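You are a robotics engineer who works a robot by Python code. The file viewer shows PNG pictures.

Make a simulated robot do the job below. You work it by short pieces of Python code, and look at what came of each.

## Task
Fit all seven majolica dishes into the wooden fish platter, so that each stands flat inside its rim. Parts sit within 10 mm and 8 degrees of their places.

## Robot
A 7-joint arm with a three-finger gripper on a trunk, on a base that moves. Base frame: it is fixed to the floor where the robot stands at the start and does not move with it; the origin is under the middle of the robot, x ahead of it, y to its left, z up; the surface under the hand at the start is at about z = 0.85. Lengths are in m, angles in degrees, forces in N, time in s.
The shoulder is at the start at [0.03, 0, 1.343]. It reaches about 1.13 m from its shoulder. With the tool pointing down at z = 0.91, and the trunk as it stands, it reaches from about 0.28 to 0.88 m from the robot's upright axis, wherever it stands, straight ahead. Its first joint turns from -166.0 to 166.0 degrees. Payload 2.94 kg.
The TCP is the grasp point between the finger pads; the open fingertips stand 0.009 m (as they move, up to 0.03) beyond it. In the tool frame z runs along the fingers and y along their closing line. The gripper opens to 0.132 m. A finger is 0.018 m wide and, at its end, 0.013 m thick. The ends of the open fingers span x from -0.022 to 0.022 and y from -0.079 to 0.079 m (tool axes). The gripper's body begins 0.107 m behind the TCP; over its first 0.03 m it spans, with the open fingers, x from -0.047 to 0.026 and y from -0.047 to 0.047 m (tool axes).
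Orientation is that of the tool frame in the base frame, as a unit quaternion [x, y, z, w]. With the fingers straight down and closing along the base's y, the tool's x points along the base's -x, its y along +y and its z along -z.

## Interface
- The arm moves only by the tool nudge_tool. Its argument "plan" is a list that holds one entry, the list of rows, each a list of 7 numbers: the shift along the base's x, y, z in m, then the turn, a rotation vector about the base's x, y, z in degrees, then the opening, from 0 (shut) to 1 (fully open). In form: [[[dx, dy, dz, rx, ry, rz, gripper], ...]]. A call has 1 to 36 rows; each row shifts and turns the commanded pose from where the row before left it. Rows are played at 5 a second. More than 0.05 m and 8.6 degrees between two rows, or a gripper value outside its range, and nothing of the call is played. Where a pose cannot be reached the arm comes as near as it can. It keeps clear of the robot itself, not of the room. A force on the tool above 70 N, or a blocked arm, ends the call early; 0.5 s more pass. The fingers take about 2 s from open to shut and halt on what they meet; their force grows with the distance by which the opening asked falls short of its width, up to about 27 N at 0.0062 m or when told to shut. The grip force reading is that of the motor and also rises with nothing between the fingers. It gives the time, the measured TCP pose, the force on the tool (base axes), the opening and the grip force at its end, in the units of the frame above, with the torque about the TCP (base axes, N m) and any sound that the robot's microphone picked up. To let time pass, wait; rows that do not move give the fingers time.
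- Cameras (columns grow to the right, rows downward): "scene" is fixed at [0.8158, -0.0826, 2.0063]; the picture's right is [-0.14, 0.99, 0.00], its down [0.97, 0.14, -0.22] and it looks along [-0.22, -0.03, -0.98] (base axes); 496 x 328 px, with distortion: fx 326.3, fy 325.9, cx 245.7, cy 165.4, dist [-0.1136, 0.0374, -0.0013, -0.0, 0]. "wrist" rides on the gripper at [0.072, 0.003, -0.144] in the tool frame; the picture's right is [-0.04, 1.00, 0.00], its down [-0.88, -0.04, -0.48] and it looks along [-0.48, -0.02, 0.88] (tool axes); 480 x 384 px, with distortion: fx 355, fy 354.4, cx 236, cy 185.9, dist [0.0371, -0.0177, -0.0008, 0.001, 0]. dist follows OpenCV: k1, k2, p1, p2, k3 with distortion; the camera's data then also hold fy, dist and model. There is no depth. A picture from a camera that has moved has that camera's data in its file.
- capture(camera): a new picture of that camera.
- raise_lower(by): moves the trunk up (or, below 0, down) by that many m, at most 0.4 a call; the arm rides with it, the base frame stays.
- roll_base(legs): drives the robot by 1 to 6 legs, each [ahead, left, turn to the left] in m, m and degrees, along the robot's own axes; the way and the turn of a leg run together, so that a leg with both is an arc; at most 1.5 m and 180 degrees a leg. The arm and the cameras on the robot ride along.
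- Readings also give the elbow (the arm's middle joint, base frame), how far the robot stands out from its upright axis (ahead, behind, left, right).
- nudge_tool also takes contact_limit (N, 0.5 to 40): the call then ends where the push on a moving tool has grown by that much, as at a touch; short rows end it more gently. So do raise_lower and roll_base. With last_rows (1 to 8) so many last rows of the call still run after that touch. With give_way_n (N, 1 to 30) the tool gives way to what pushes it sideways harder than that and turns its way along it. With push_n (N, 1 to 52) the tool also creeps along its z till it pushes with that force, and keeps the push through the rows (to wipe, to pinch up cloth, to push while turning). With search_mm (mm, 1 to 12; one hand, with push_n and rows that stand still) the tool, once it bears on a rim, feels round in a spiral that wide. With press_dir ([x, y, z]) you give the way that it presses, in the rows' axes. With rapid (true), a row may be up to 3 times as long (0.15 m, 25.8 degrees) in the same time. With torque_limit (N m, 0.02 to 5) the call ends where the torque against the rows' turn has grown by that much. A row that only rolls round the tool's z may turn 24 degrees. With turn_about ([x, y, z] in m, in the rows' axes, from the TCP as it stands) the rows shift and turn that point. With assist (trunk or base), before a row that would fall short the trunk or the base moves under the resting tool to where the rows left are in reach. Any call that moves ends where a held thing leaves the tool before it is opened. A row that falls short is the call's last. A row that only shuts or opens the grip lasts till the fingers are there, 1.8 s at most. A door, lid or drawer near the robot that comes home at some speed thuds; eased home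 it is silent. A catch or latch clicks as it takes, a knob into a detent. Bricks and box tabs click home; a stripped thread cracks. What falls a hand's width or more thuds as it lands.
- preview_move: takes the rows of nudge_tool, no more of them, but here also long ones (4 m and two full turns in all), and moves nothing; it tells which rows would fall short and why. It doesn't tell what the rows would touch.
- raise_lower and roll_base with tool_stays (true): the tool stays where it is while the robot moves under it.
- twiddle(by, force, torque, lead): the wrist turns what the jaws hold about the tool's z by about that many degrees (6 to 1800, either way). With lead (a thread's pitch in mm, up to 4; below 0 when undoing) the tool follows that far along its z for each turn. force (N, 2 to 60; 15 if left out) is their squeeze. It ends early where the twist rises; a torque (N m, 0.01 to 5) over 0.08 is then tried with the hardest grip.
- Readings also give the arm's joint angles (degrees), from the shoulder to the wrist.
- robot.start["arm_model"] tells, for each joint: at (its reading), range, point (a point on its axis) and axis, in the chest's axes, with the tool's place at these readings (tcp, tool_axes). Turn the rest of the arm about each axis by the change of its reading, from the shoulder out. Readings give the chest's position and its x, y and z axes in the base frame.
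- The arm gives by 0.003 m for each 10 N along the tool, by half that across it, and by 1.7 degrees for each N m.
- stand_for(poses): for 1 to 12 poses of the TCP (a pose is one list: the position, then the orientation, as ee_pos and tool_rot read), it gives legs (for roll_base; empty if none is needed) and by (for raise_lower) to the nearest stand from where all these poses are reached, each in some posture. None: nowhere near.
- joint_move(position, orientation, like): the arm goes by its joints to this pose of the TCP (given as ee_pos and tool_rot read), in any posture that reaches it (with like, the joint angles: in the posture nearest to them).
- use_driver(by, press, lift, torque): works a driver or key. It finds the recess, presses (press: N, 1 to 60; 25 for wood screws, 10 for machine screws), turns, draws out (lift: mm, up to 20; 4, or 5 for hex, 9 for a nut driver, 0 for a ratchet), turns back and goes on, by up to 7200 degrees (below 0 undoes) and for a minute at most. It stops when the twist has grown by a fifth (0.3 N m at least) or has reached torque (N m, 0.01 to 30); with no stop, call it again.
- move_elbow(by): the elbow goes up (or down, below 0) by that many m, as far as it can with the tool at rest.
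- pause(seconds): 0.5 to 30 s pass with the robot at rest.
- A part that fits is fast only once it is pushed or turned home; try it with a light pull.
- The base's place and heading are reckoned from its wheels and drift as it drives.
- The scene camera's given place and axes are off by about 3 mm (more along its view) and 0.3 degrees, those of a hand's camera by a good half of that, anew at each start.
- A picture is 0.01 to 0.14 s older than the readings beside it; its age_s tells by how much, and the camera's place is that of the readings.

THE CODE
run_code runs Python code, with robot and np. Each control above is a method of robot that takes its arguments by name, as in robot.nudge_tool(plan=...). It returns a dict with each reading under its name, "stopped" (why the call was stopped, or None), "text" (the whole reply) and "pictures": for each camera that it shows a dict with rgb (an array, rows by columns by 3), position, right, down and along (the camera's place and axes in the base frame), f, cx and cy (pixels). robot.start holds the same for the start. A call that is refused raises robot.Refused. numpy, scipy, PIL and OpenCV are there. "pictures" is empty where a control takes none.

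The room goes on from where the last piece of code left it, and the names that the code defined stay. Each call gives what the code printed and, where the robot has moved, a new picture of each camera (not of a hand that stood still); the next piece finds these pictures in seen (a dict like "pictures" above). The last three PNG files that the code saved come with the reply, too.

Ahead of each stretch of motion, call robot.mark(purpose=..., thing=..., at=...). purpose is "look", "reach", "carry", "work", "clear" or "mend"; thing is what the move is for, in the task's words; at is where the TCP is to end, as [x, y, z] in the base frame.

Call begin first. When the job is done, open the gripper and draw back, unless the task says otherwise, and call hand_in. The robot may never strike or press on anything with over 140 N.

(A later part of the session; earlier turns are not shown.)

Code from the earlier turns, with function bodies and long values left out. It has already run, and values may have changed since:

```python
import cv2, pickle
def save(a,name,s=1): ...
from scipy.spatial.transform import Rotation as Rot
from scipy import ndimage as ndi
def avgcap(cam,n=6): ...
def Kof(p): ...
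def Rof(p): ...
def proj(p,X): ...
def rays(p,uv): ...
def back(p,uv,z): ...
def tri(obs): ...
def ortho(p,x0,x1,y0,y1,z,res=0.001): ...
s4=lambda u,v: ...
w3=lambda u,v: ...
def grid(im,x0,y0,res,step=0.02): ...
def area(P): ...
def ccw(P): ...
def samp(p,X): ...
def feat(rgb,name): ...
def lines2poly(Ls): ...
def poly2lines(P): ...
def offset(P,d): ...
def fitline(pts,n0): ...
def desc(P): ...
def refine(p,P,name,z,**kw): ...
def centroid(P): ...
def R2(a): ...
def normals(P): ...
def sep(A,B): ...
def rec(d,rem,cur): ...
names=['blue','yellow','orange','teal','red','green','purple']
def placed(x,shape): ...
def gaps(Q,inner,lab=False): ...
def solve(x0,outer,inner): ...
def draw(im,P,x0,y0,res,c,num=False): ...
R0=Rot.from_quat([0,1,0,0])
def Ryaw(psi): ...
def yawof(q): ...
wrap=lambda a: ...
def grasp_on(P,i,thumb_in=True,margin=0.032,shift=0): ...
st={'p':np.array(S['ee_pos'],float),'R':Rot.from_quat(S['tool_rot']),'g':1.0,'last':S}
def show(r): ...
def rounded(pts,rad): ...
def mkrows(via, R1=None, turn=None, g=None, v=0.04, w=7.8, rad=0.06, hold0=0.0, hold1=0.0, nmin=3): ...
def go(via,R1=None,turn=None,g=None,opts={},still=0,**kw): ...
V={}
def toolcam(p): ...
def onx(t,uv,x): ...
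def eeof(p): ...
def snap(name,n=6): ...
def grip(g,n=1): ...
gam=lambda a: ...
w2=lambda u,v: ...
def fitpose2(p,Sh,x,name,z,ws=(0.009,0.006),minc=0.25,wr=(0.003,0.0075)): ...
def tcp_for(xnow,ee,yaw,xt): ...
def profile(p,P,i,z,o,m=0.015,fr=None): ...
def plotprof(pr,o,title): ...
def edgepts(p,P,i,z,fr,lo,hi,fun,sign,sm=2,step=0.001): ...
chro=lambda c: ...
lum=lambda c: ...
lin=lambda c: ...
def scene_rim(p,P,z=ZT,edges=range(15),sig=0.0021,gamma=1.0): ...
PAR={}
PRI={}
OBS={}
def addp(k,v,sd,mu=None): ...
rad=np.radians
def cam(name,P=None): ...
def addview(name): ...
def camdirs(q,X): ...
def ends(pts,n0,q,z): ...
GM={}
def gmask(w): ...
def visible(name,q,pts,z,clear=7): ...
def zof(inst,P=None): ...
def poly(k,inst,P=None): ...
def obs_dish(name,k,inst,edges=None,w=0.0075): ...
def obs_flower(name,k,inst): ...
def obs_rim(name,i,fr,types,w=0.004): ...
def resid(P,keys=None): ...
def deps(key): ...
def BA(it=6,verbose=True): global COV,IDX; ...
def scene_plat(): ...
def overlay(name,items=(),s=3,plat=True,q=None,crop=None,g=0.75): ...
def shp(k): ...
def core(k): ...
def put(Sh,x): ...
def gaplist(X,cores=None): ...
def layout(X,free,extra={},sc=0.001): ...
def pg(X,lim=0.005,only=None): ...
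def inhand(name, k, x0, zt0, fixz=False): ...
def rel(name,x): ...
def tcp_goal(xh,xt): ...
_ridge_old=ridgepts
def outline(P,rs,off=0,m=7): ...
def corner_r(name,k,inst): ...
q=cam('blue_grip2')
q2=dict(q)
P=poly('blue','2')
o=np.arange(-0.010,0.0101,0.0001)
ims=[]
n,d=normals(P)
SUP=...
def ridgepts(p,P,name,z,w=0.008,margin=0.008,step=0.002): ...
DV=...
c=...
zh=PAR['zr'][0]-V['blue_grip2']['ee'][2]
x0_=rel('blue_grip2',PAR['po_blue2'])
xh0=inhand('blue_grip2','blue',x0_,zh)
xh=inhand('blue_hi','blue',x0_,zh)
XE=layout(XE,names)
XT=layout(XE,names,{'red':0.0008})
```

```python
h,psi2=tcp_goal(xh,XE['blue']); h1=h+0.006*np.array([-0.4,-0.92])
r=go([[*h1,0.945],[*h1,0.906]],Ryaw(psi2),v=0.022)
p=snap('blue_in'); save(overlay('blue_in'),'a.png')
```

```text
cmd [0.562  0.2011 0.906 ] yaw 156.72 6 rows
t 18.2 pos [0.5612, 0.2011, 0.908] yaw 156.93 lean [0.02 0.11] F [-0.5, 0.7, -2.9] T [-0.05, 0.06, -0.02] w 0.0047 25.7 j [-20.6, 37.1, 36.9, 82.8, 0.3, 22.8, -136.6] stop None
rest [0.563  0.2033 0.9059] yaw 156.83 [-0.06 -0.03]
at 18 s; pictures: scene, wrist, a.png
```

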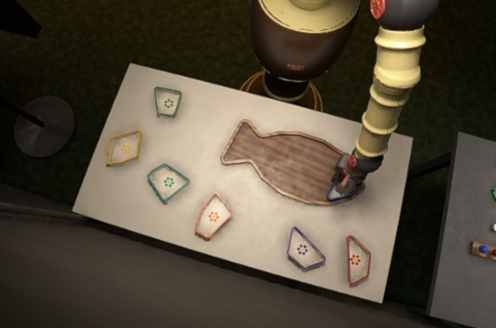

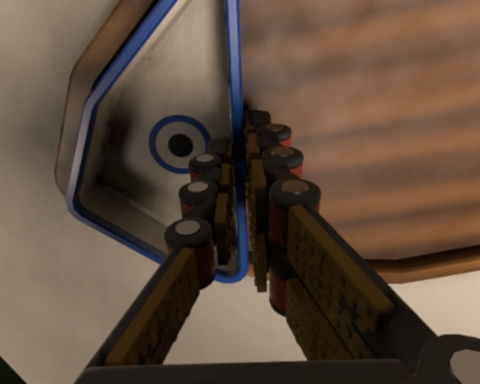

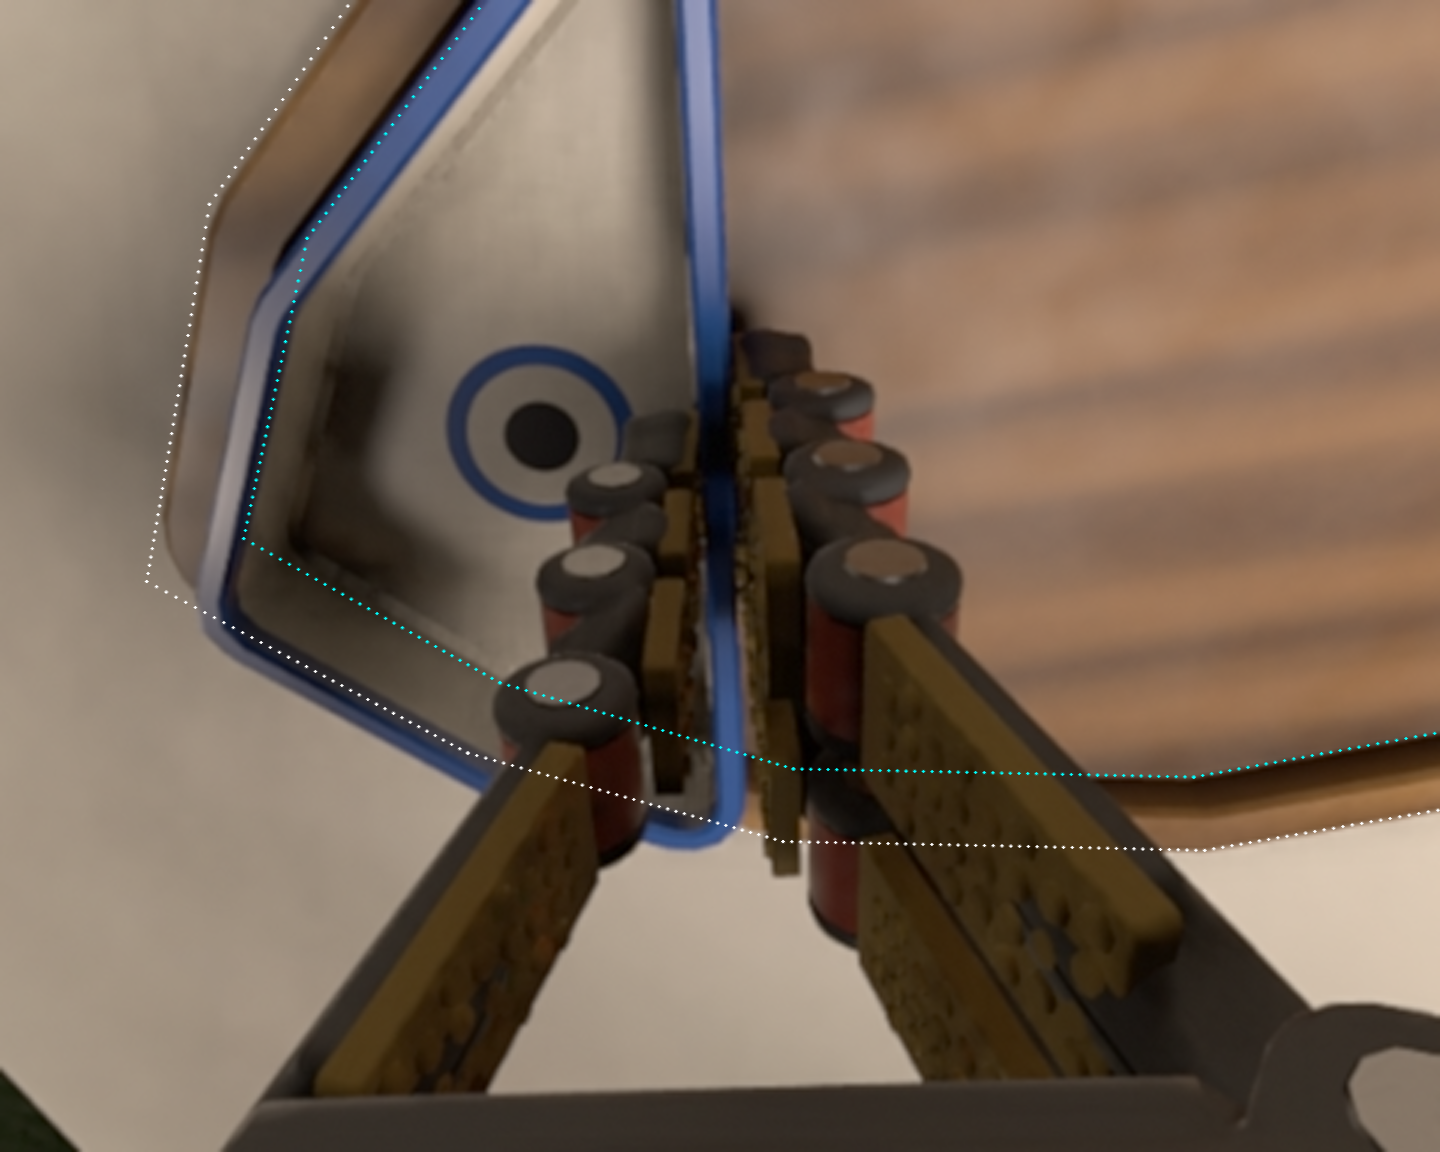

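```python
def toolpose(name):
    p=V[name]; v=PAR.get('v_'+name,np.zeros(6)); Rv=Rot.from_rotvec(v[3:]); return p['position']+v[:3]+Rv.apply(p['ee']-p['position']),Rv*Rot.from_quat(p['q'])
def heldpose(name,xh,zh,down=0):
    e,R=toolpose(name); M=R*R0.inv(); c=e+M.apply([xh[1],xh[2],zh-down]); return np.r_[xh[0]+rad(yawof(R.as_quat())),c[:2]],c[2]
def prism(k,x,z): O=outline(put(shp(k),x),[0.0085]*5,0.0026); return np.r_[np.c_[O,np.full(len(O),z+0.002)],np.c_[O,np.full(len(O),z-0.031)]]
def occl(name,pr):
    q=cam(name); m=np.zeros((384,480),np.uint8)
    for X in pr:
        uv=proj(q,X); uv=uv[uv[:,0]!=-1000]
        if len(uv)>2: cv2.fillConvexPoly(m,cv2.convexHull(np.round(uv).astype(np.int32)),1)
    GM[name]=np.minimum(gmask(q['w']),ndi.distance_transform_edt(m==0)-1) if m.any() else gmask(q['w'])
def obs_plat(name,pr,w=0.0035,skip=()):
    addview(name); occl(name,pr); q=cam(name); P=PAR['plat'].reshape(-1,2); n,d=normals(P); z=PAR['zt'][0]; out={}
    for i in range(15):
        if i in skip: continue
        L=np.linalg.norm(P[(i+1)%15]-P[i]); m0=0.025 if i in(0,14) else 0.014 if i in (1,13) else 0.002; m1=0.025 if i in(13,14) else 0.014 if i in (0,12) else 0.002
        tn=(d[i]-q['position'][:2]@n[i])/(q['position'][2]-z)
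        c=obs_rim(name,i,(m0/L,1-m1/L),'AS' if tn>0.15 else 'BD' if tn<-0.1 else 'D',w)
        if max(c)>4: out[i]=c
    return out
for rep in range(2):
    xw,zw=heldpose('blue_in',xh,zh); c=obs_plat('blue_in',[prism('blue',xw,zw)]); BA(3,2 if rep else 0)
print(c)
xh=inhand('blue_in','blue',xh,zh); xw,zw=heldpose('blue_in',xh,zh); print(xw*[57.3,1,1],zw); pg({'blue':xw},0.009)
XE=layout(XE,names); pg(XE); XT=layout(XE,names,{'red':0.0008}); pg(XT,only='blue'); print(XE['blue']*[57.3,1,1],XT['blue']*[57.3,1,1])
save(overlay('blue_in'),'a.png')
```

```text
code19:12: RuntimeWarning: invalid value encountered in divide
  w=np.maximum(g_[l:r+1]-g_[k]*0.5,0); out.append(a+s*t+n*(w@o[l:r+1])/w.sum())
rms 0.55 222 bad [(('start', 'green', '0', 1), [-0.3, -1.9])]
{'zr': ([0.8802], [1.8]), 'zfl': ([0.8539], [1.9]), 'zt': ([0.87], [1.8]), 'dz': ([0.007], [4.0]), 'hA': ([-0.0004], [0.2]), 'scb': ([0.0001, 0.0001], [0.4, 0.3])}
sc [-1.06  1.14  2.15 -0.23 -0.    0.24]
he [ 0.81 -1.19  0.39  0.01 -0.17 -0.14]
v_blue_hi [ 0.03  0.13  0.04  0.02 -0.    0.  ]
v_blue_in [ 0.11 -0.06  0.02 -0.01 -0.01 -0.  ]
{5: [16], 6: [0, 28], 9: [11, 3], 10: [20, 21]}
blue_in [0, 0, 0, 0, 0] flat [ 25.28  -0.05 -31.38 -11.54] 0.0 free [ 25.28  -0.05 -31.38 -11.54   0.     0.  ] 0.0
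[-177.91181915    0.57551122    0.23200092] 0.8943294687301195
{('blue', 4): [1.8], ('blue', 5): [3.4, 3.6], ('blue', 6): [3.9, 4.1], ('blue', 7): [3.8, 4.2], ('blue', 8): [2.1, 2.7]}
{('blue', 4): [0.8], ('blue', 5): [1.4, 1.6], ('blue', 6): [0.8, 1.2], ('blue', 7): [1.6, 2.2], ('blue', 8): [0.7, 1.1], ('yellow', 3): [0.8, 2.0], ('yellow', 4): [0.6, 1.0], ('orange', 10): [0.3, 1.6], ('orange', 11): [1.7, 2.4], ('orange', 12): [4.6], ('teal', 2): [1.4, 2.3], ('teal', 3): [1.1, 1.9], ('red', 1): [2.2, 2.7], ('red', 2): [-0.0], ('red', 11): [3.4], ('red', 12): [0.0, 2.0], ('green', 8): [0.3], ('green', 9): [1.6, 2.3], ('green', 10): [3.9], ('purple', 0): [0.8, 0.9], ('purple', 13): [0.8, 1.1], ('purple', 14): [0.7, 0.7], ('blue', 'yellow'): [1.0], ('blue', 'green'): [1.3], ('yellow', 'teal'): [1.0], ('yellow', 'green'): [0.8], ('orange', 'teal'): [0.9], ('orange', 'red'): [0.7], ('orange', 'green'): [0.6], ('teal', 'red'): [0.9], ('teal', 'green'): [2.2], ('red', 'purple'): [1.3], ('blue', 'green', 'e'): [1.3, 1.6], ('blue', 'yellow', 'e'): [1.0, 1.0], ('green', 'yellow', 'e'): [0.8, 0.8], ('green', 'orange', 'e'): [2.5, 0.6], ('yellow', 'teal', 'e'): [1.0, 1.0], ('teal', 'orange', 'e'): [0.9, 1.4], ('red', 'teal', 'e'): [0.9, 1.1], ('red', 'orange', 'e'): [0.7, 1.4], ('red', 'purple', 'e'): [1.3, 2.4]}
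{('blue', 4): [0.4], ('blue', 5): [0.9, 1.1], ('blue', 6): [0.4, 0.6], ('blue', 7): [1.0, 1.3], ('blue', 8): [0.2, 0.8], ('blue', 'yellow'): [0.5], ('blue', 'green'): [0.9], ('blue', 'green', 'e'): [0.9, 1.3], ('blue', 'yellow', 'e'): [0.5, 0.6]}
[-178.15623993    0.57661476    0.23504373] [-177.85280876    0.57664594    0.23588521]
at 18 s; pictures: a.png
```

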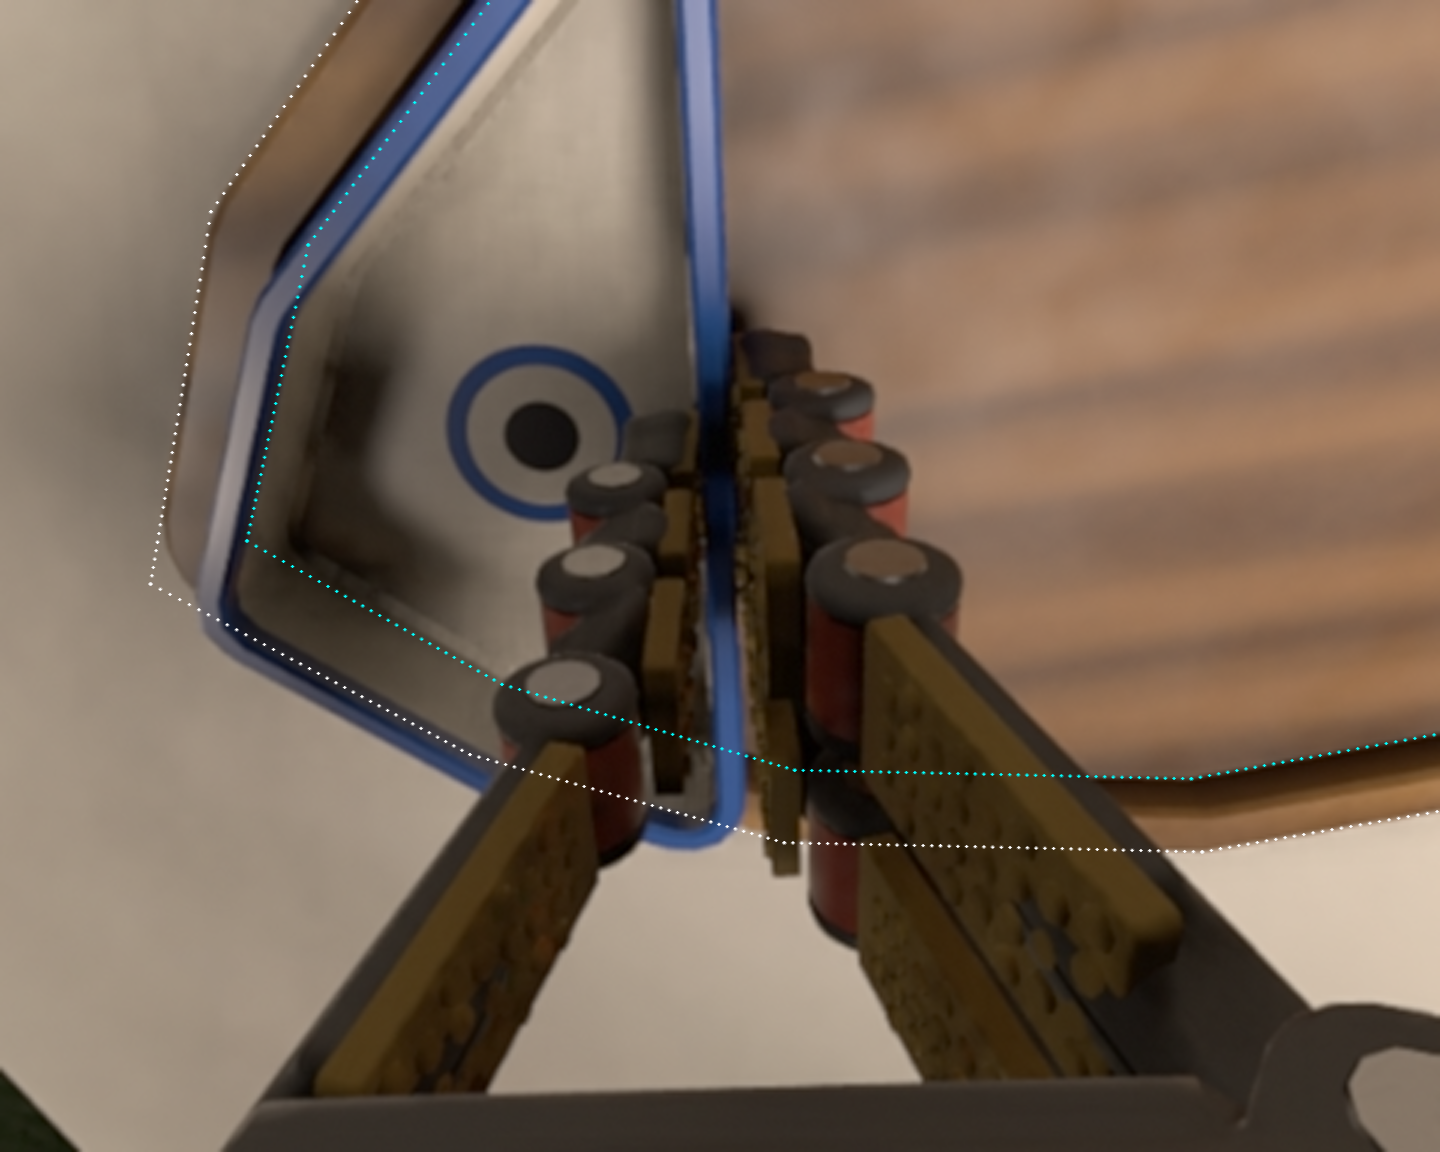

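```python
d=XT['blue']-xw; t=st['p'][:2]+d[1:]
r=go([[*t,0.903],[*t,0.8995]],v=0.003,opts=dict(contact_limit=5),still=2)
p=snap('blue_set')
xh=inhand('blue_set','blue',xh,zh)
for rep in range(2):
    xw,zw=heldpose('blue_set',xh,zh); c=obs_plat('blue_set',[prism('blue',xw,zw)]); BA(3,2 if rep else 0)
xw,zw=heldpose('blue_set',xh,zh); print(c,xw*[57.3,1,1],zw); pg({'blue':xw},0.009); save(overlay('blue_set'),'a.png')
```

```text
cmd [0.5631 0.2049 0.8995] yaw 156.72 7 rows
t 20.2 pos [0.5637, 0.2042, 0.9027] yaw 156.93 lean [-0.09  0.14] F [0.2, 0.1, -2.0] T [-0.04, 0.03, -0.01] w 0.0047 25.6 j [-20.9, 37.8, 36.9, 82.2, 0.5, 22.8, -136.5] stop stopped in row 7: the force on the tool changed by as much as was asked; the commanded pose now lies on the row's line, as far along as the tool got
    mean force: [0.65, -0.17, 2.21]
rest [0.5634 0.2055 0.9017] yaw 156.87 [-0.07  0.08]
blue_set [0, 24, 33, 18, 27] flat [ 24.91  -0.1  -31.86 -11.54] 0.47 free [ 25.52  -1.08 -31.16 -11.24  -0.43  -1.61] 0.45
rms 0.54 232 bad [(('start', 'green', '0', 1), [-0.3, -1.9])]
{'zr': ([0.8802], [1.8]), 'zfl': ([0.8539], [1.9]), 'zt': ([0.8701], [1.8]), 'dz': ([0.007], [4.0]), 'hA': ([-0.0004], [0.2]), 'scb': ([0.0001, 0.0001], [0.4, 0.3])}
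sc [-1.12  1.12  1.93 -0.24  0.    0.24]
he [ 0.76 -1.32  0.38  0.01 -0.16 -0.14]
v_blue_in [ 0.02 -0.23 -0.05 -0.03 -0.    0.01]
v_blue_set [ 0.09  0.22  0.05  0.02 -0.01 -0.01]
{5: [16], 6: [0, 28], 9: [13, 4], 10: [17, 18]} [-178.25096253    0.57607502    0.23505711] 0.8902183262802175
{('blue', 4): [1.3], ('blue', 5): [1.8, 2.1], ('blue', 6): [0.9, 1.4], ('blue', 7): [1.1, 1.7], ('blue', 8): [0.1, 0.5]}
at 20 s; pictures: scene, wrist, a.png
```

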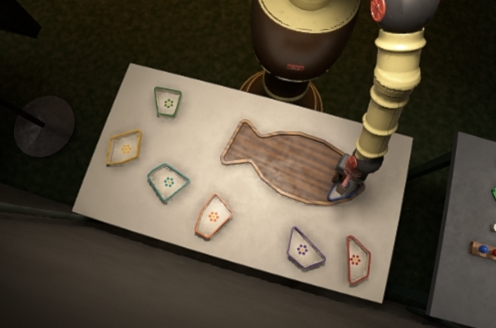

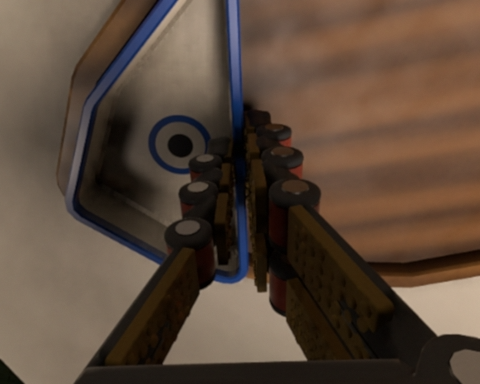

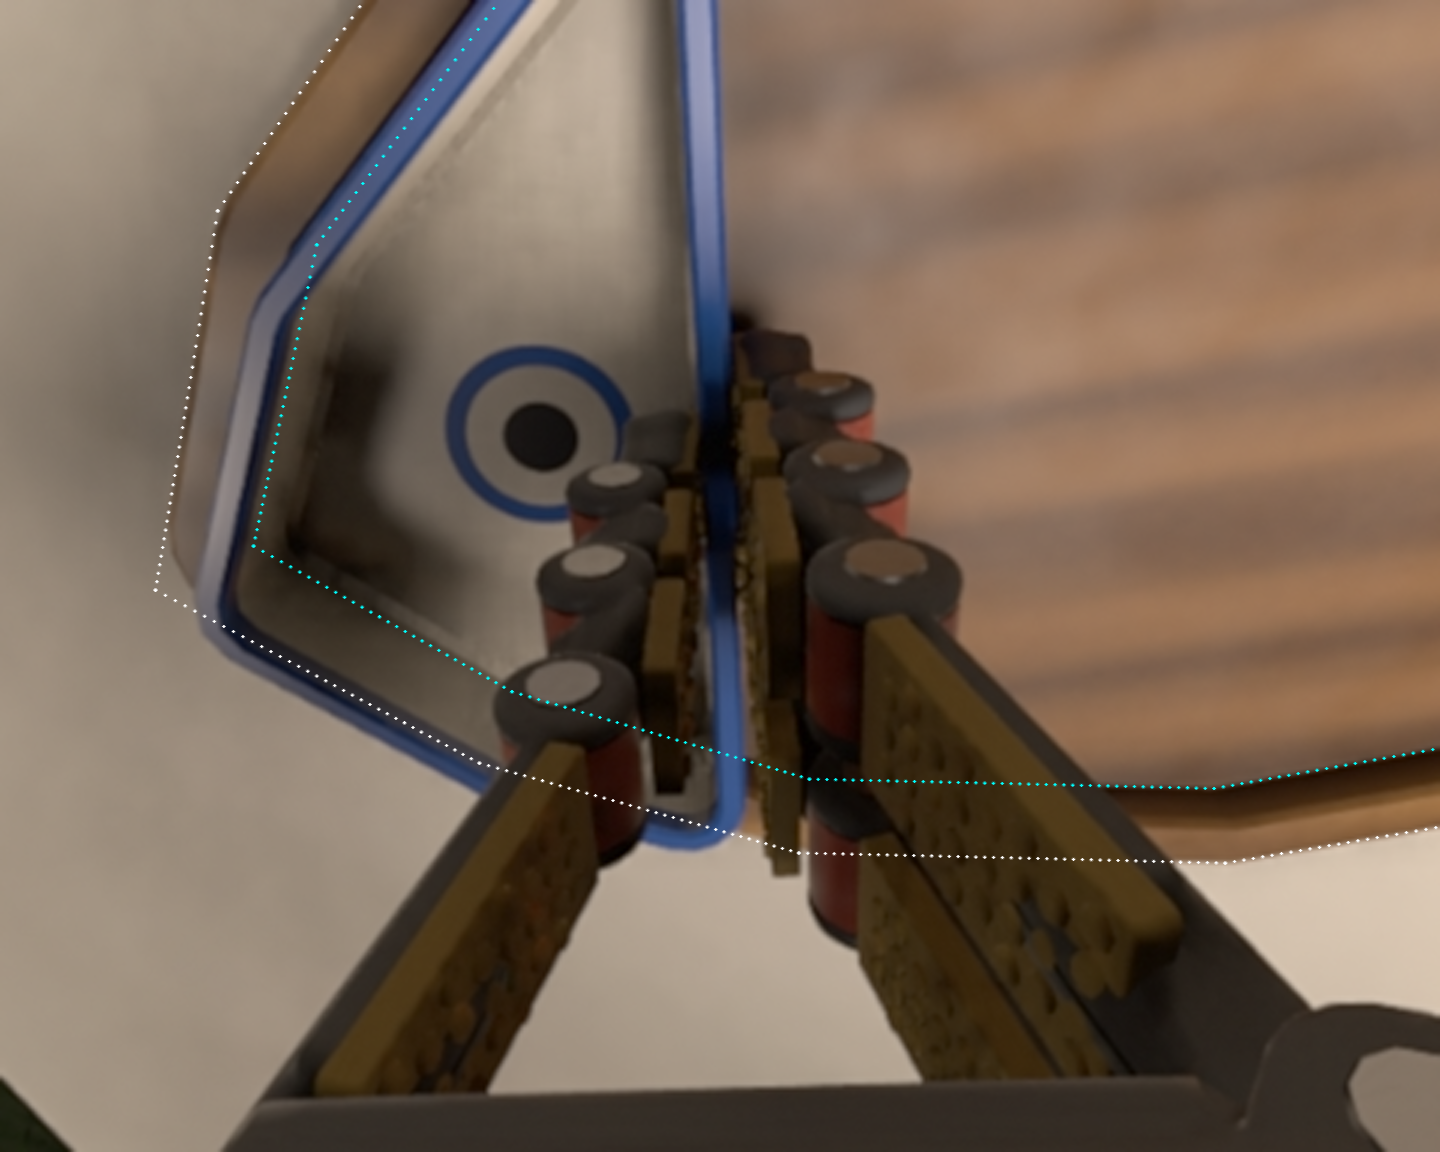

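```python
PAR['dz'][0]=0.0095; PRI['dz']=(np.array([0.0095]),np.array([0.0006]))
def resync(p,psi): st['p']=p['ee'].copy(); st['R']=Ryaw(psi)
resync(V['blue_set'],psi2)
robot.mark(purpose='clear',thing='blue majolica dish (head)',at=[*map(float,st['p'][:2]),0.97])
grip(0.2); p=snap('blue_rel')
addp('po_blueP0',xw,[.05,.005,.005])
g,psi,off,_=grasp_on(poly('yellow','0'),1,True,margin=0.028); print(g,psi,off)
robot.mark(purpose='reach',thing='yellow majolica dish',at=[*map(float,g),0.895])
r=go([[*st['p'][:2],1.0],[*g,1.0],[*g,0.95]],Ryaw(psi),turn=-218,hold0=0.035,w=8.2)
p=snap('yellow_pre')
for rep in range(2):
    c=[obs_dish('blue_rel','blue','P0'),obs_dish('yellow_pre','yellow','0')]; c.append(obs_plat('blue_rel',[prism('blue',PAR['po_blueP0'],zof('P'))])); GM.pop('blue_rel'); BA(3,2 if rep else 0)
print(c); pg({'blue':PAR['po_blueP0']}); print(desc(poly('yellow','0')),grasp_on(poly('yellow','0'),1,True,margin=0.028))
def item(k,inst=None,x=None,z=None):
    x=PAR['po_'+k+inst] if x is None else x; z=zof(inst) if z is None else z; O=outline(put(shp(k),x),[0.0085]*5); return np.c_[O,np.full(len(O),z)],(255,255,255) if k!='yellow' else (0,0,255)
save(overlay('yellow_pre',[item('yellow','0')]),'a.png')
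```

```text
t 21.2 pos [0.5639, 0.204, 0.9029] yaw 156.93 lean [-0.09  0.14] F [0.0, -0.2, 0.2] T [0.01, -0.01, 0.04] w 0.0263 0.1 j [-20.9, 37.9, 36.8, 82.1, 0.5, 22.9, -136.5] stop None
    mean force: [-0.33, 0.1, -0.47]
rest [0.5636 0.2054 0.9019] yaw 156.88 [-0.11  0.03]
[ 0.60291148 -0.547675  ] -60.05562998723495 0.002403087523566532
cmd [ 0.6029 -0.5477  0.95  ] yaw -60.06 30 rows
t 28.3 pos [0.6014, -0.5468, 0.9508] yaw -59.59 lean [-0.33 -0.34] F [0.2, 0.5, -0.2] T [-0.02, -0.02, 0.01] w 0.0263 0.0 j [43.7, 63.9, 16.5, 46.2, -0.5, 53.1, 16.3] stop None
rest [ 0.6014 -0.5471  0.9494] yaw -59.84 [-0.28 -0.31]
rms 0.6 260 bad [(('start', 'green', '0', 1), [-0.3, -2.0])]
{'zr': ([0.8799], [1.8]), 'zfl': ([0.8536], [1.8]), 'zt': ([0.8703], [1.8]), 'dz': ([0.0102], [0.4]), 'hA': ([-0.0003], [0.1]), 'scb': ([0.0001, 0.0002], [0.4, 0.3])}
sc [-1.26  0.63  0.34 -0.26  0.02  0.11]
he [ 1.03 -1.05  0.2  -0.01 -0.1  -0.04]
v_blue_rel [-0.03  0.3  -0.3   0.01 -0.01 -0.01]
v_yellow_pre [ 0.15  0.07  0.56 -0.03 -0.01  0.  ]
[[6, 64, 31, 20, 14], [9, 33, 51, 58, 17], {5: [16], 6: [0, 28], 8: [7, 4], 10: [17, 18]}]
{('blue', 4): [0.7], ('blue', 5): [1.4, 1.6], ('blue', 6): [0.8, 1.3], ('blue', 7): [0.4, 0.7], ('blue', 8): [-0.1, 0.1]}
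 <0:79.5> 53.8 <1:161.4> 61.4 <2:116.2> 103.7 <3:69.0> 110.8 <4:113.9> 98.5  A=111.4 (array([ 0.60233254, -0.55027168]), np.float64(-59.93726647641401), np.float64(7.116827573769649e-05), np.float64(0.050672518563217854))
at 28 s; pictures: scene, wrist, a.png
```

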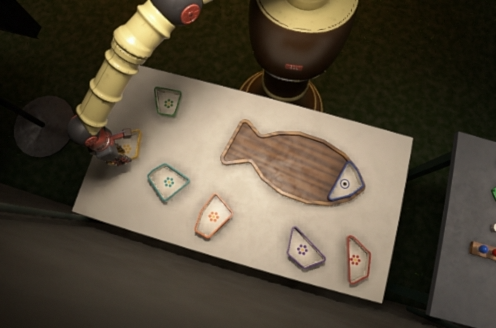

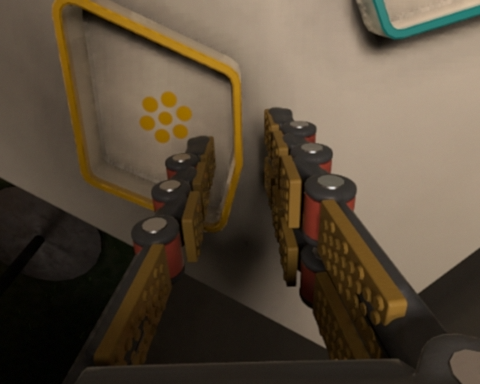

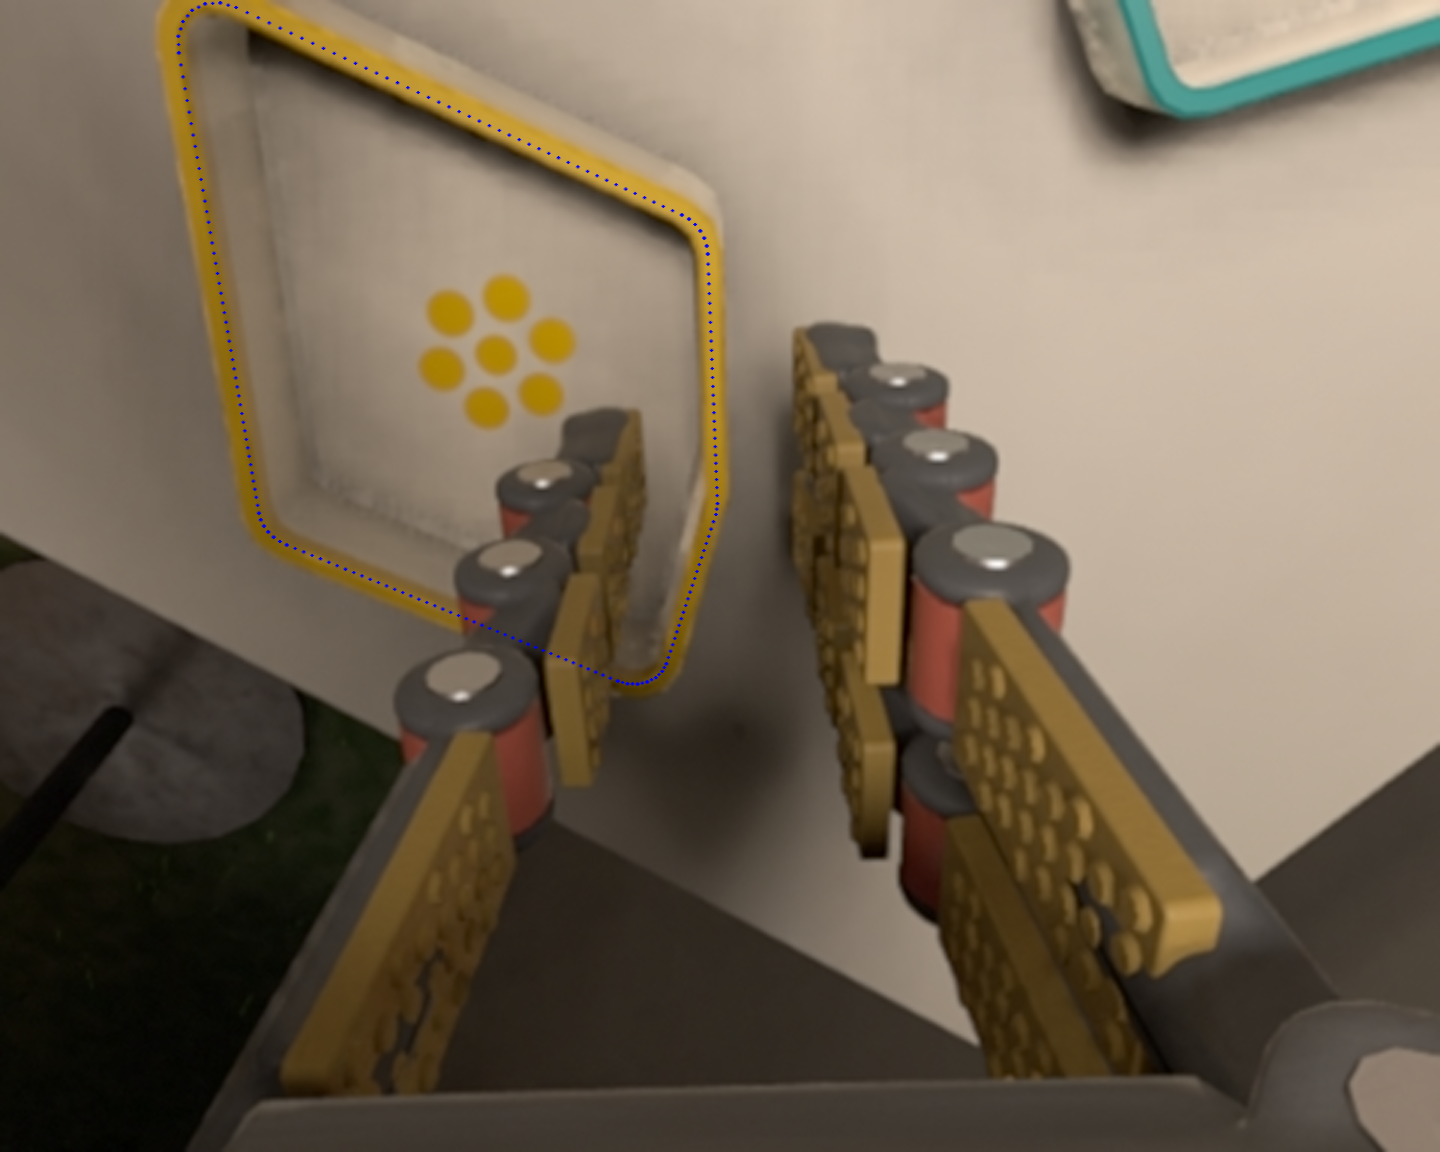

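```python
HOLD={}
def descend_grip(k,i,ti,z,margin=0.03,shift=0):
    g,psi,off,_=grasp_on(poly(k,'0'),i,ti,margin=margin,shift=shift); e,R=toolpose(k+'_pre'); t=g+0.6*(st['p'][:2]-e[:2])
    assert np.linalg.norm(t-st['p'][:2])<0.012
    r=go([[*t,0.922],[*t,z]],Ryaw(psi),v=0.018); assert not r['stopped'] and abs(r['ft_force'][2])<3
    snap(k+'_low'); c=obs_dish(k+'_low',k,'0'); print(c)
    rs=resid(PAR,[key for key in OBS if key[0]==k+'_low']); dv={key[3]:np.round(v*OBS[key][1]*1000,1).tolist() for key,v in rs.items()}; print(dv)
    assert len(dv)>=3 and np.median(np.abs(list(dv.values())))<2,'the dish is not where it was'
    r=grip(0,2); snap(k+'_grip'); addp('po_'+k+'2',PAR['po_'+k+'0'],[.1,.02,.02])
    for rep in range(2): c=[obs_dish(k+'_low',k,'0'),obs_dish(k+'_grip',k,'2')]; BA(3,3 if rep else 0)
    print(c,desc(shp(k)),(PAR['po_'+k+'2']-PAR['po_'+k+'0'])*[57.3,1e3,1e3])
    sethold(k)
def sethold(k):
    zh=PAR['zr'][0]-toolpose(k+'_grip')[0][2]; HOLD[k]=(inhand(k+'_grip',k,rel(k+'_grip',PAR['po_'+k+'2']),zh),zh)
descend_grip('yellow',1,True,0.895,0.028)
save(overlay('yellow_grip',[item('yellow','2')]),'a.png')
XE['blue']=PAR['po_blueP0']; XE=layout(XE,names[1:]); pg(XE)
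```

```text
cmd [ 0.6031 -0.5506  0.895 ] yaw -59.94 6 rows
t 30.0 pos [0.6036, -0.5508, 0.8982] yaw -59.59 lean [-0.37 -0.18] F [0.5, 0.3, 0.5] T [0.0, 0.01, -0.01] w 0.0263 0.0 j [43.8, 70.4, 15.6, 41.8, -0.5, 51.9, 16.3] stop None
rest [ 0.6038 -0.5502  0.8969] yaw -59.71 [-0.31 -0.2 ]
[13, 34, 49, 47, 23]
{0: [1.0, 0.4], 1: [-0.2, -0.1], 2: [-0.2, -0.3], 3: [0.5, 0.4], 4: [0.6, 0.5]}
t 31.3 pos [0.604, -0.5508, 0.8966] yaw -59.75 lean [-0.47 -0.13] F [0.3, -1.0, -0.4] T [0.01, -0.05, -0.01] w 0.0046 25.6 j [43.7, 70.5, 15.6, 41.8, -0.6, 52.0, 16.4] stop None
    mean force: [-0.3, 0.13, -0.02]
rest [ 0.6024 -0.5487  0.8967] yaw -59.94 [-0.45 -0.23]
rms 0.63 276 bad [(('start', 'green', '0', 1), [-0.3, -2.1]), (('yellow_low', 'yellow', '0', 0), [0.9, -0.1])]
{'zr': ([0.8803], [1.7]), 'zfl': ([0.8539], [1.8]), 'zt': ([0.8704], [1.7]), 'dz': ([0.0102], [0.4]), 'hA': ([-0.0003], [0.1]), 'scb': ([0.0001, 0.0002], [0.4, 0.3])}
sc [-1.22  0.55  0.53 -0.26  0.02  0.1 ]
he [ 1.12 -1.12  0.24 -0.02 -0.12 -0.03]
v_yellow_pre [ 0.12  0.09  0.87 -0.05  0.    0.02]
v_yellow_low [ 0.01  0.08 -0.16  0.   -0.01 -0.02]
v_yellow_grip [-0.   -0.   -0.47  0.04 -0.   -0.  ]
[[14, 34, 50, 48, 22], [0, 0, 51, 51, 32]]  <0:79.2> 53.2 <1:161.9> 62.0 <2:116.0> 103.8 <3:69.1> 110.8 <4:113.7> 98.9  A=111.5 [0.76285093 0.42965188 1.08955936]
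yellow_grip [0, 0, 51, 51, 32] flat [ 60.57   0.54 -50.36 -15.96] 0.09 free [ 6.054e+01  5.700e-01 -5.075e+01 -1.632e+01  2.900e-01 -6.000e-02] 0.03
{('blue', 4): [0.8], ('blue', 5): [1.5, 1.6], ('blue', 6): [0.8, 1.4], ('blue', 7): [0.6, 0.9], ('blue', 8): [-0.0, 0.2], ('yellow', 3): [0.4, 1.8], ('yellow', 4): [0.9, 1.2], ('orange', 10): [0.3, 1.8], ('orange', 11): [1.6, 2.3], ('orange', 12): [4.5], ('teal', 2): [1.5, 2.3], ('teal', 3): [0.9, 1.7], ('red', 1): [1.9, 2.9], ('red', 2): [0.0], ('red', 11): [3.6], ('red', 12): [0.1, 2.4], ('green', 8): [0.2], ('green', 9): [1.8, 2.8], ('green', 10): [4.2], ('purple', 0): [0.7, 0.8], ('purple', 13): [0.7, 1.1], ('purple', 14): [0.6, 0.7], ('blue', 'yellow'): [1.0], ('blue', 'green'): [1.0], ('yellow', 'teal'): [1.1], ('yellow', 'green'): [0.7], ('orange', 'teal'): [0.9], ('orange', 'red'): [0.6], ('orange', 'green'): [0.5], ('teal', 'red'): [0.9], ('teal', 'green'): [1.2], ('red', 'purple'): [1.2], ('blue', 'green', 'e'): [1.0, 1.7], ('blue', 'yellow', 'e'): [1.5, 1.0], ('green', 'yellow', 'e'): [0.7, 0.8], ('green', 'orange', 'e'): [2.7, 0.5], ('yellow', 'teal', 'e'): [2.0, 1.1], ('teal', 'orange', 'e'): [0.9, 1.3], ('red', 'teal', 'e'): [0.9, 1.8], ('red', 'orange', 'e'): [0.6, 1.6], ('red', 'purple', 'e'): [1.3, 2.6]}
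at 31 s; pictures: scene, wrist, a.png
```

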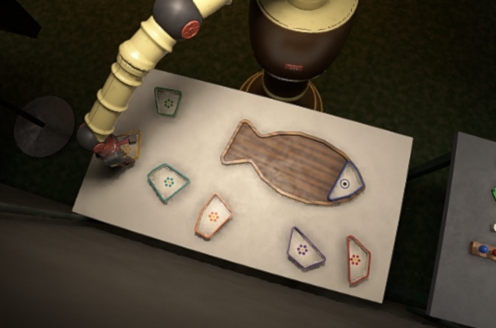

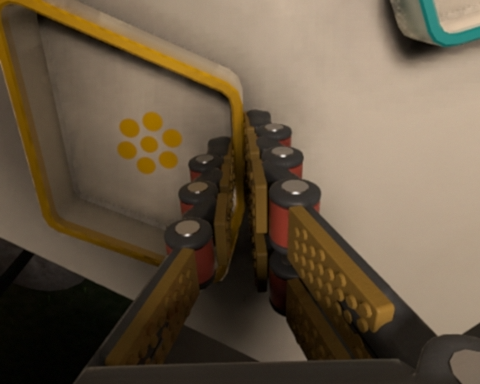

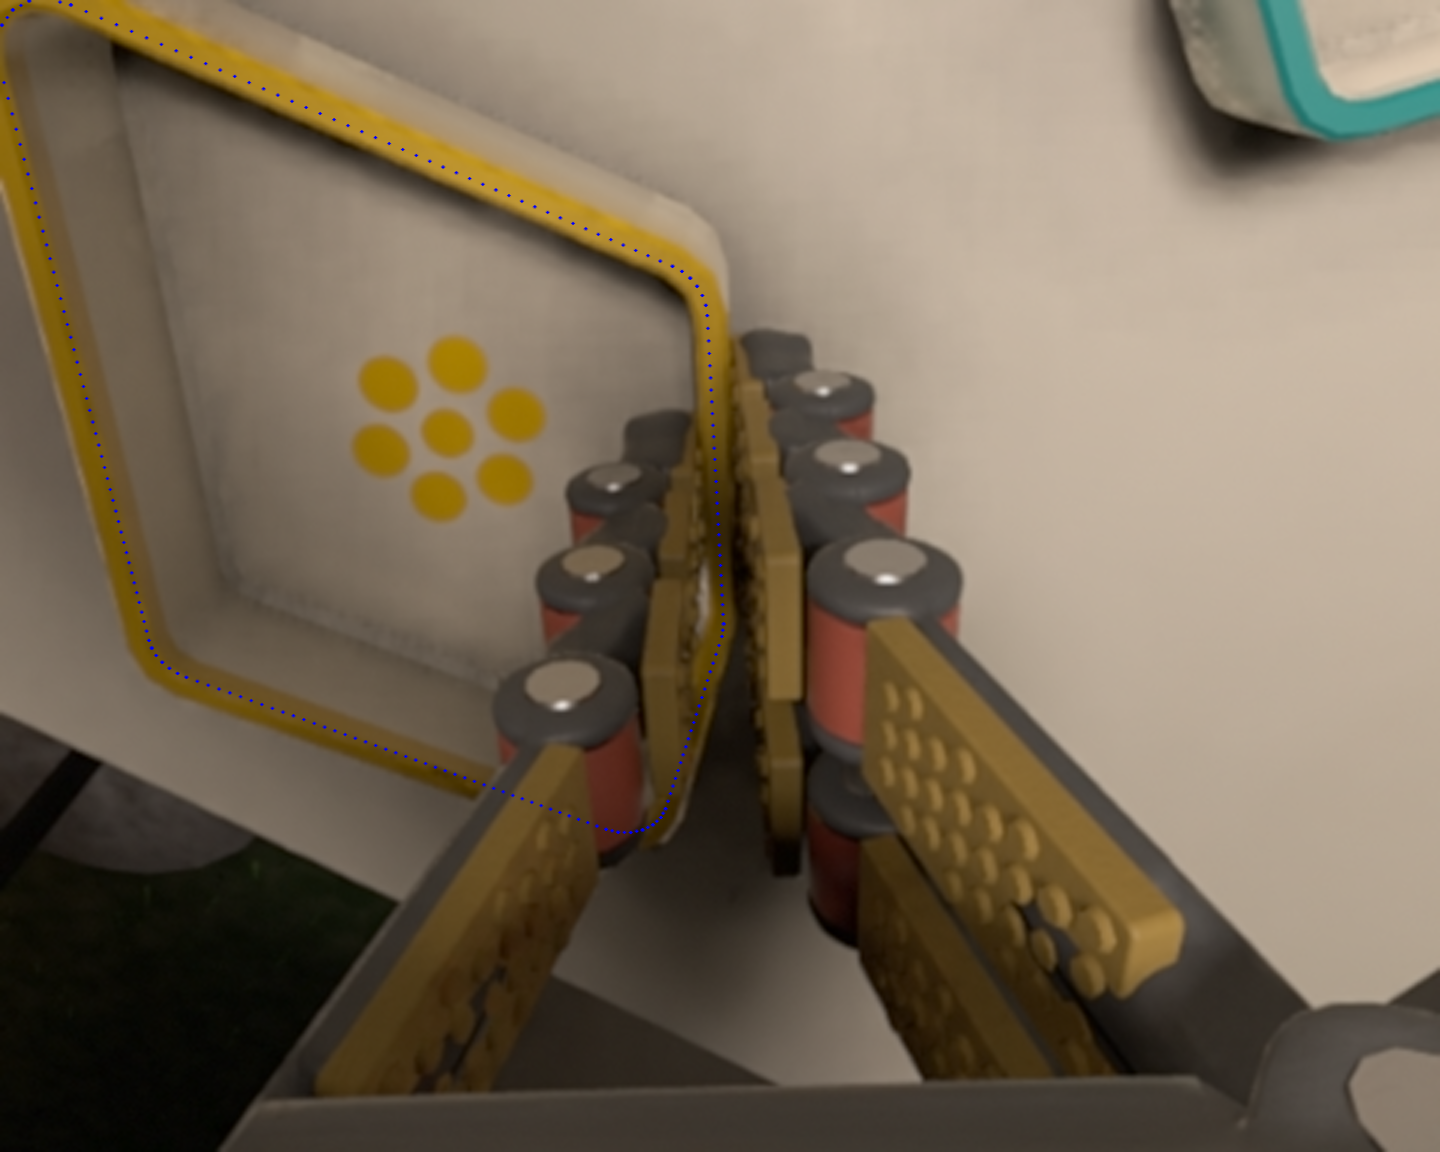

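```python
INST={k:'0' for k in names}; INST['blue']='P0'
_ref,_=scene_rim(cam('sc0'),PAR['plat'].reshape(-1,2),0.87,sig=0.0023,gamma=1.3); _refcam=cam('sc0'); _refP=PAR['plat'].reshape(-1,2).copy()
def scheck(ks,edges=(0,1,3,9,11,14)):
    s=avgcap('scene',3); V['scN']=s; q=cam('scN'); q0=dict(_refcam); q0['rgb']=s['rgb']; n,_=normals(_refP)
    out,_=scene_rim(q0,_refP,0.87,edges=edges,sig=0.0023,gamma=1.3); dp=[round(float(np.median((out[i]-_ref[i])@n[i])*1000),1) for i in edges]; print('platter',dp)
    for k in ks:
        x=PAR['po_'+k+INST[k]]; b=fitpose2(q,shp(k),x,k,zof(INST[k]),minc=0.05,wr=(0,1)); print(k,np.round((b[0]-x)*[57.3,1e3,1e3],1),round(b[2],1),end='; ')
    print(); return dp
dp=scheck(['blue','green','teal','orange','red','purple']); assert np.abs(dp).max()<2
xh,zh=HOLD['yellow']; h,psi2=tcp_goal(xh,XE['yellow']); zset=zof('P')-zh; print(h,psi2,zset)
robot.mark(purpose='carry',thing='yellow majolica dish',at=[*map(float,h),float(zset)])
h1=h+[-0.004,-0.002]
r=go([[*st['p'][:2],0.995],[*h1,0.995],[*h1,zset+0.045]],Ryaw(psi2),hold0=0.035,v=0.038)
p=snap('yellow_hi')
def look_held(name,k,placed,skip=(),rep=2,refit=True):
    xh,zh=HOLD[k]; GM.pop(name,None); xn=inhand(name,k,xh,zh); addview(name)
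    if refit: xh=xn
    for it in range(rep):
        xw,zw=heldpose(name,xh,zh); occl(name,[prism(k,xw,zw)] if zw-zof('P')>0.004 else []); c={j:obs_dish(name,j,INST[j],w=0.0058) for j in placed}
        c['plat']=obs_plat(name,[prism(k,xw,zw)]+[prism(j,PAR['po_'+j+INST[j]],zof('P')) for j in placed],skip=skip); BA(3,1 if it==rep-1 else 0)
    xw,zw=heldpose(name,xh,zh); print(c,'held at',np.round(xw*[57.3,1,1],4),'above by',round(zw-zof('P'),4))
    pg({**{j:PAR['po_'+j+INST[j]] for j in placed},k:xw},0.009,k)
    save(overlay(name,[item(j,INST[j]) for j in placed]+[item(k,x=xw,z=zw)]),'a.png'); return xw
xw=look_held('yellow_hi','yellow',['blue'])
```

```text
platter [0.0, 0.0, 0.0, 0.0, 0.0, 0.0]
blue [-0.1  0.2  0.3] 0.4; green [0.3 0.2 0.4] 0.4; teal [-0.   0.2 -0.4] 0.1; orange [-0.2  0.9 -0.2] 0.4; red [-0.1 -0.2  0.1] 0.3; purple [ 0.1  0.1 -0.1] 0.2; 
[0.64656972 0.13167276] -87.09598294825298 0.9064100529161014
cmd [0.6426 0.1297 0.9514] yaw -87.10 23 rows
t 37.0 pos [0.6424, 0.1265, 0.9542] yaw -86.60 lean [-0.07 -0.25] F [0.2, -0.4, -3.1] T [0.04, -0.13, -0.01] w 0.0046 25.6 j [-11.7, 37.7, 33.5, 76.3, -0.3, 32.2, 98.6] stop None
rest [0.6421 0.1277 0.9514] yaw -86.74 [-0.07 -0.09]
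yellow_hi [0, 0, 51, 20, 31] flat [ 58.89   0.25 -51.09 -15.95] 0.8 free [ 60.54  -0.19 -50.66 -15.85  -0.76  -2.66] 0.19
rms 0.62 286 bad [(('start', 'green', '0', 1), [-0.3, -2.0]), (('yellow_low', 'yellow', '0', 0), [0.9, -0.1])]
{'zr': ([0.8803], [1.7]), 'zfl': ([0.8539], [1.8]), 'zt': ([0.8702], [1.7]), 'dz': ([0.0102], [0.4]), 'hA': ([-0.0004], [0.1]), 'scb': ([0.0001, 0.0003], [0.4, 0.3])}
sc [-1.21  0.71  0.71 -0.27  0.02  0.11]
he [ 1.23 -0.96  0.24  0.02 -0.14 -0.03]
v_yellow_hi [-0.01 -0.04  0.16 -0.02  0.01 -0.01]
{'blue': [0, 0, 0, 0, 0], 'plat': {3: [8], 4: [24], 12: [21, 4], 13: [9, 6]}} held at [-27.867    0.591    0.1244] above by 0.0452
{('yellow', 3): [5.1, 7.3], ('yellow', 4): [6.1, 6.9], ('blue', 'yellow'): [5.8], ('blue', 'yellow', 'e'): [5.8, 7.2]}
at 37 s; pictures: scene, wrist, a.png
```

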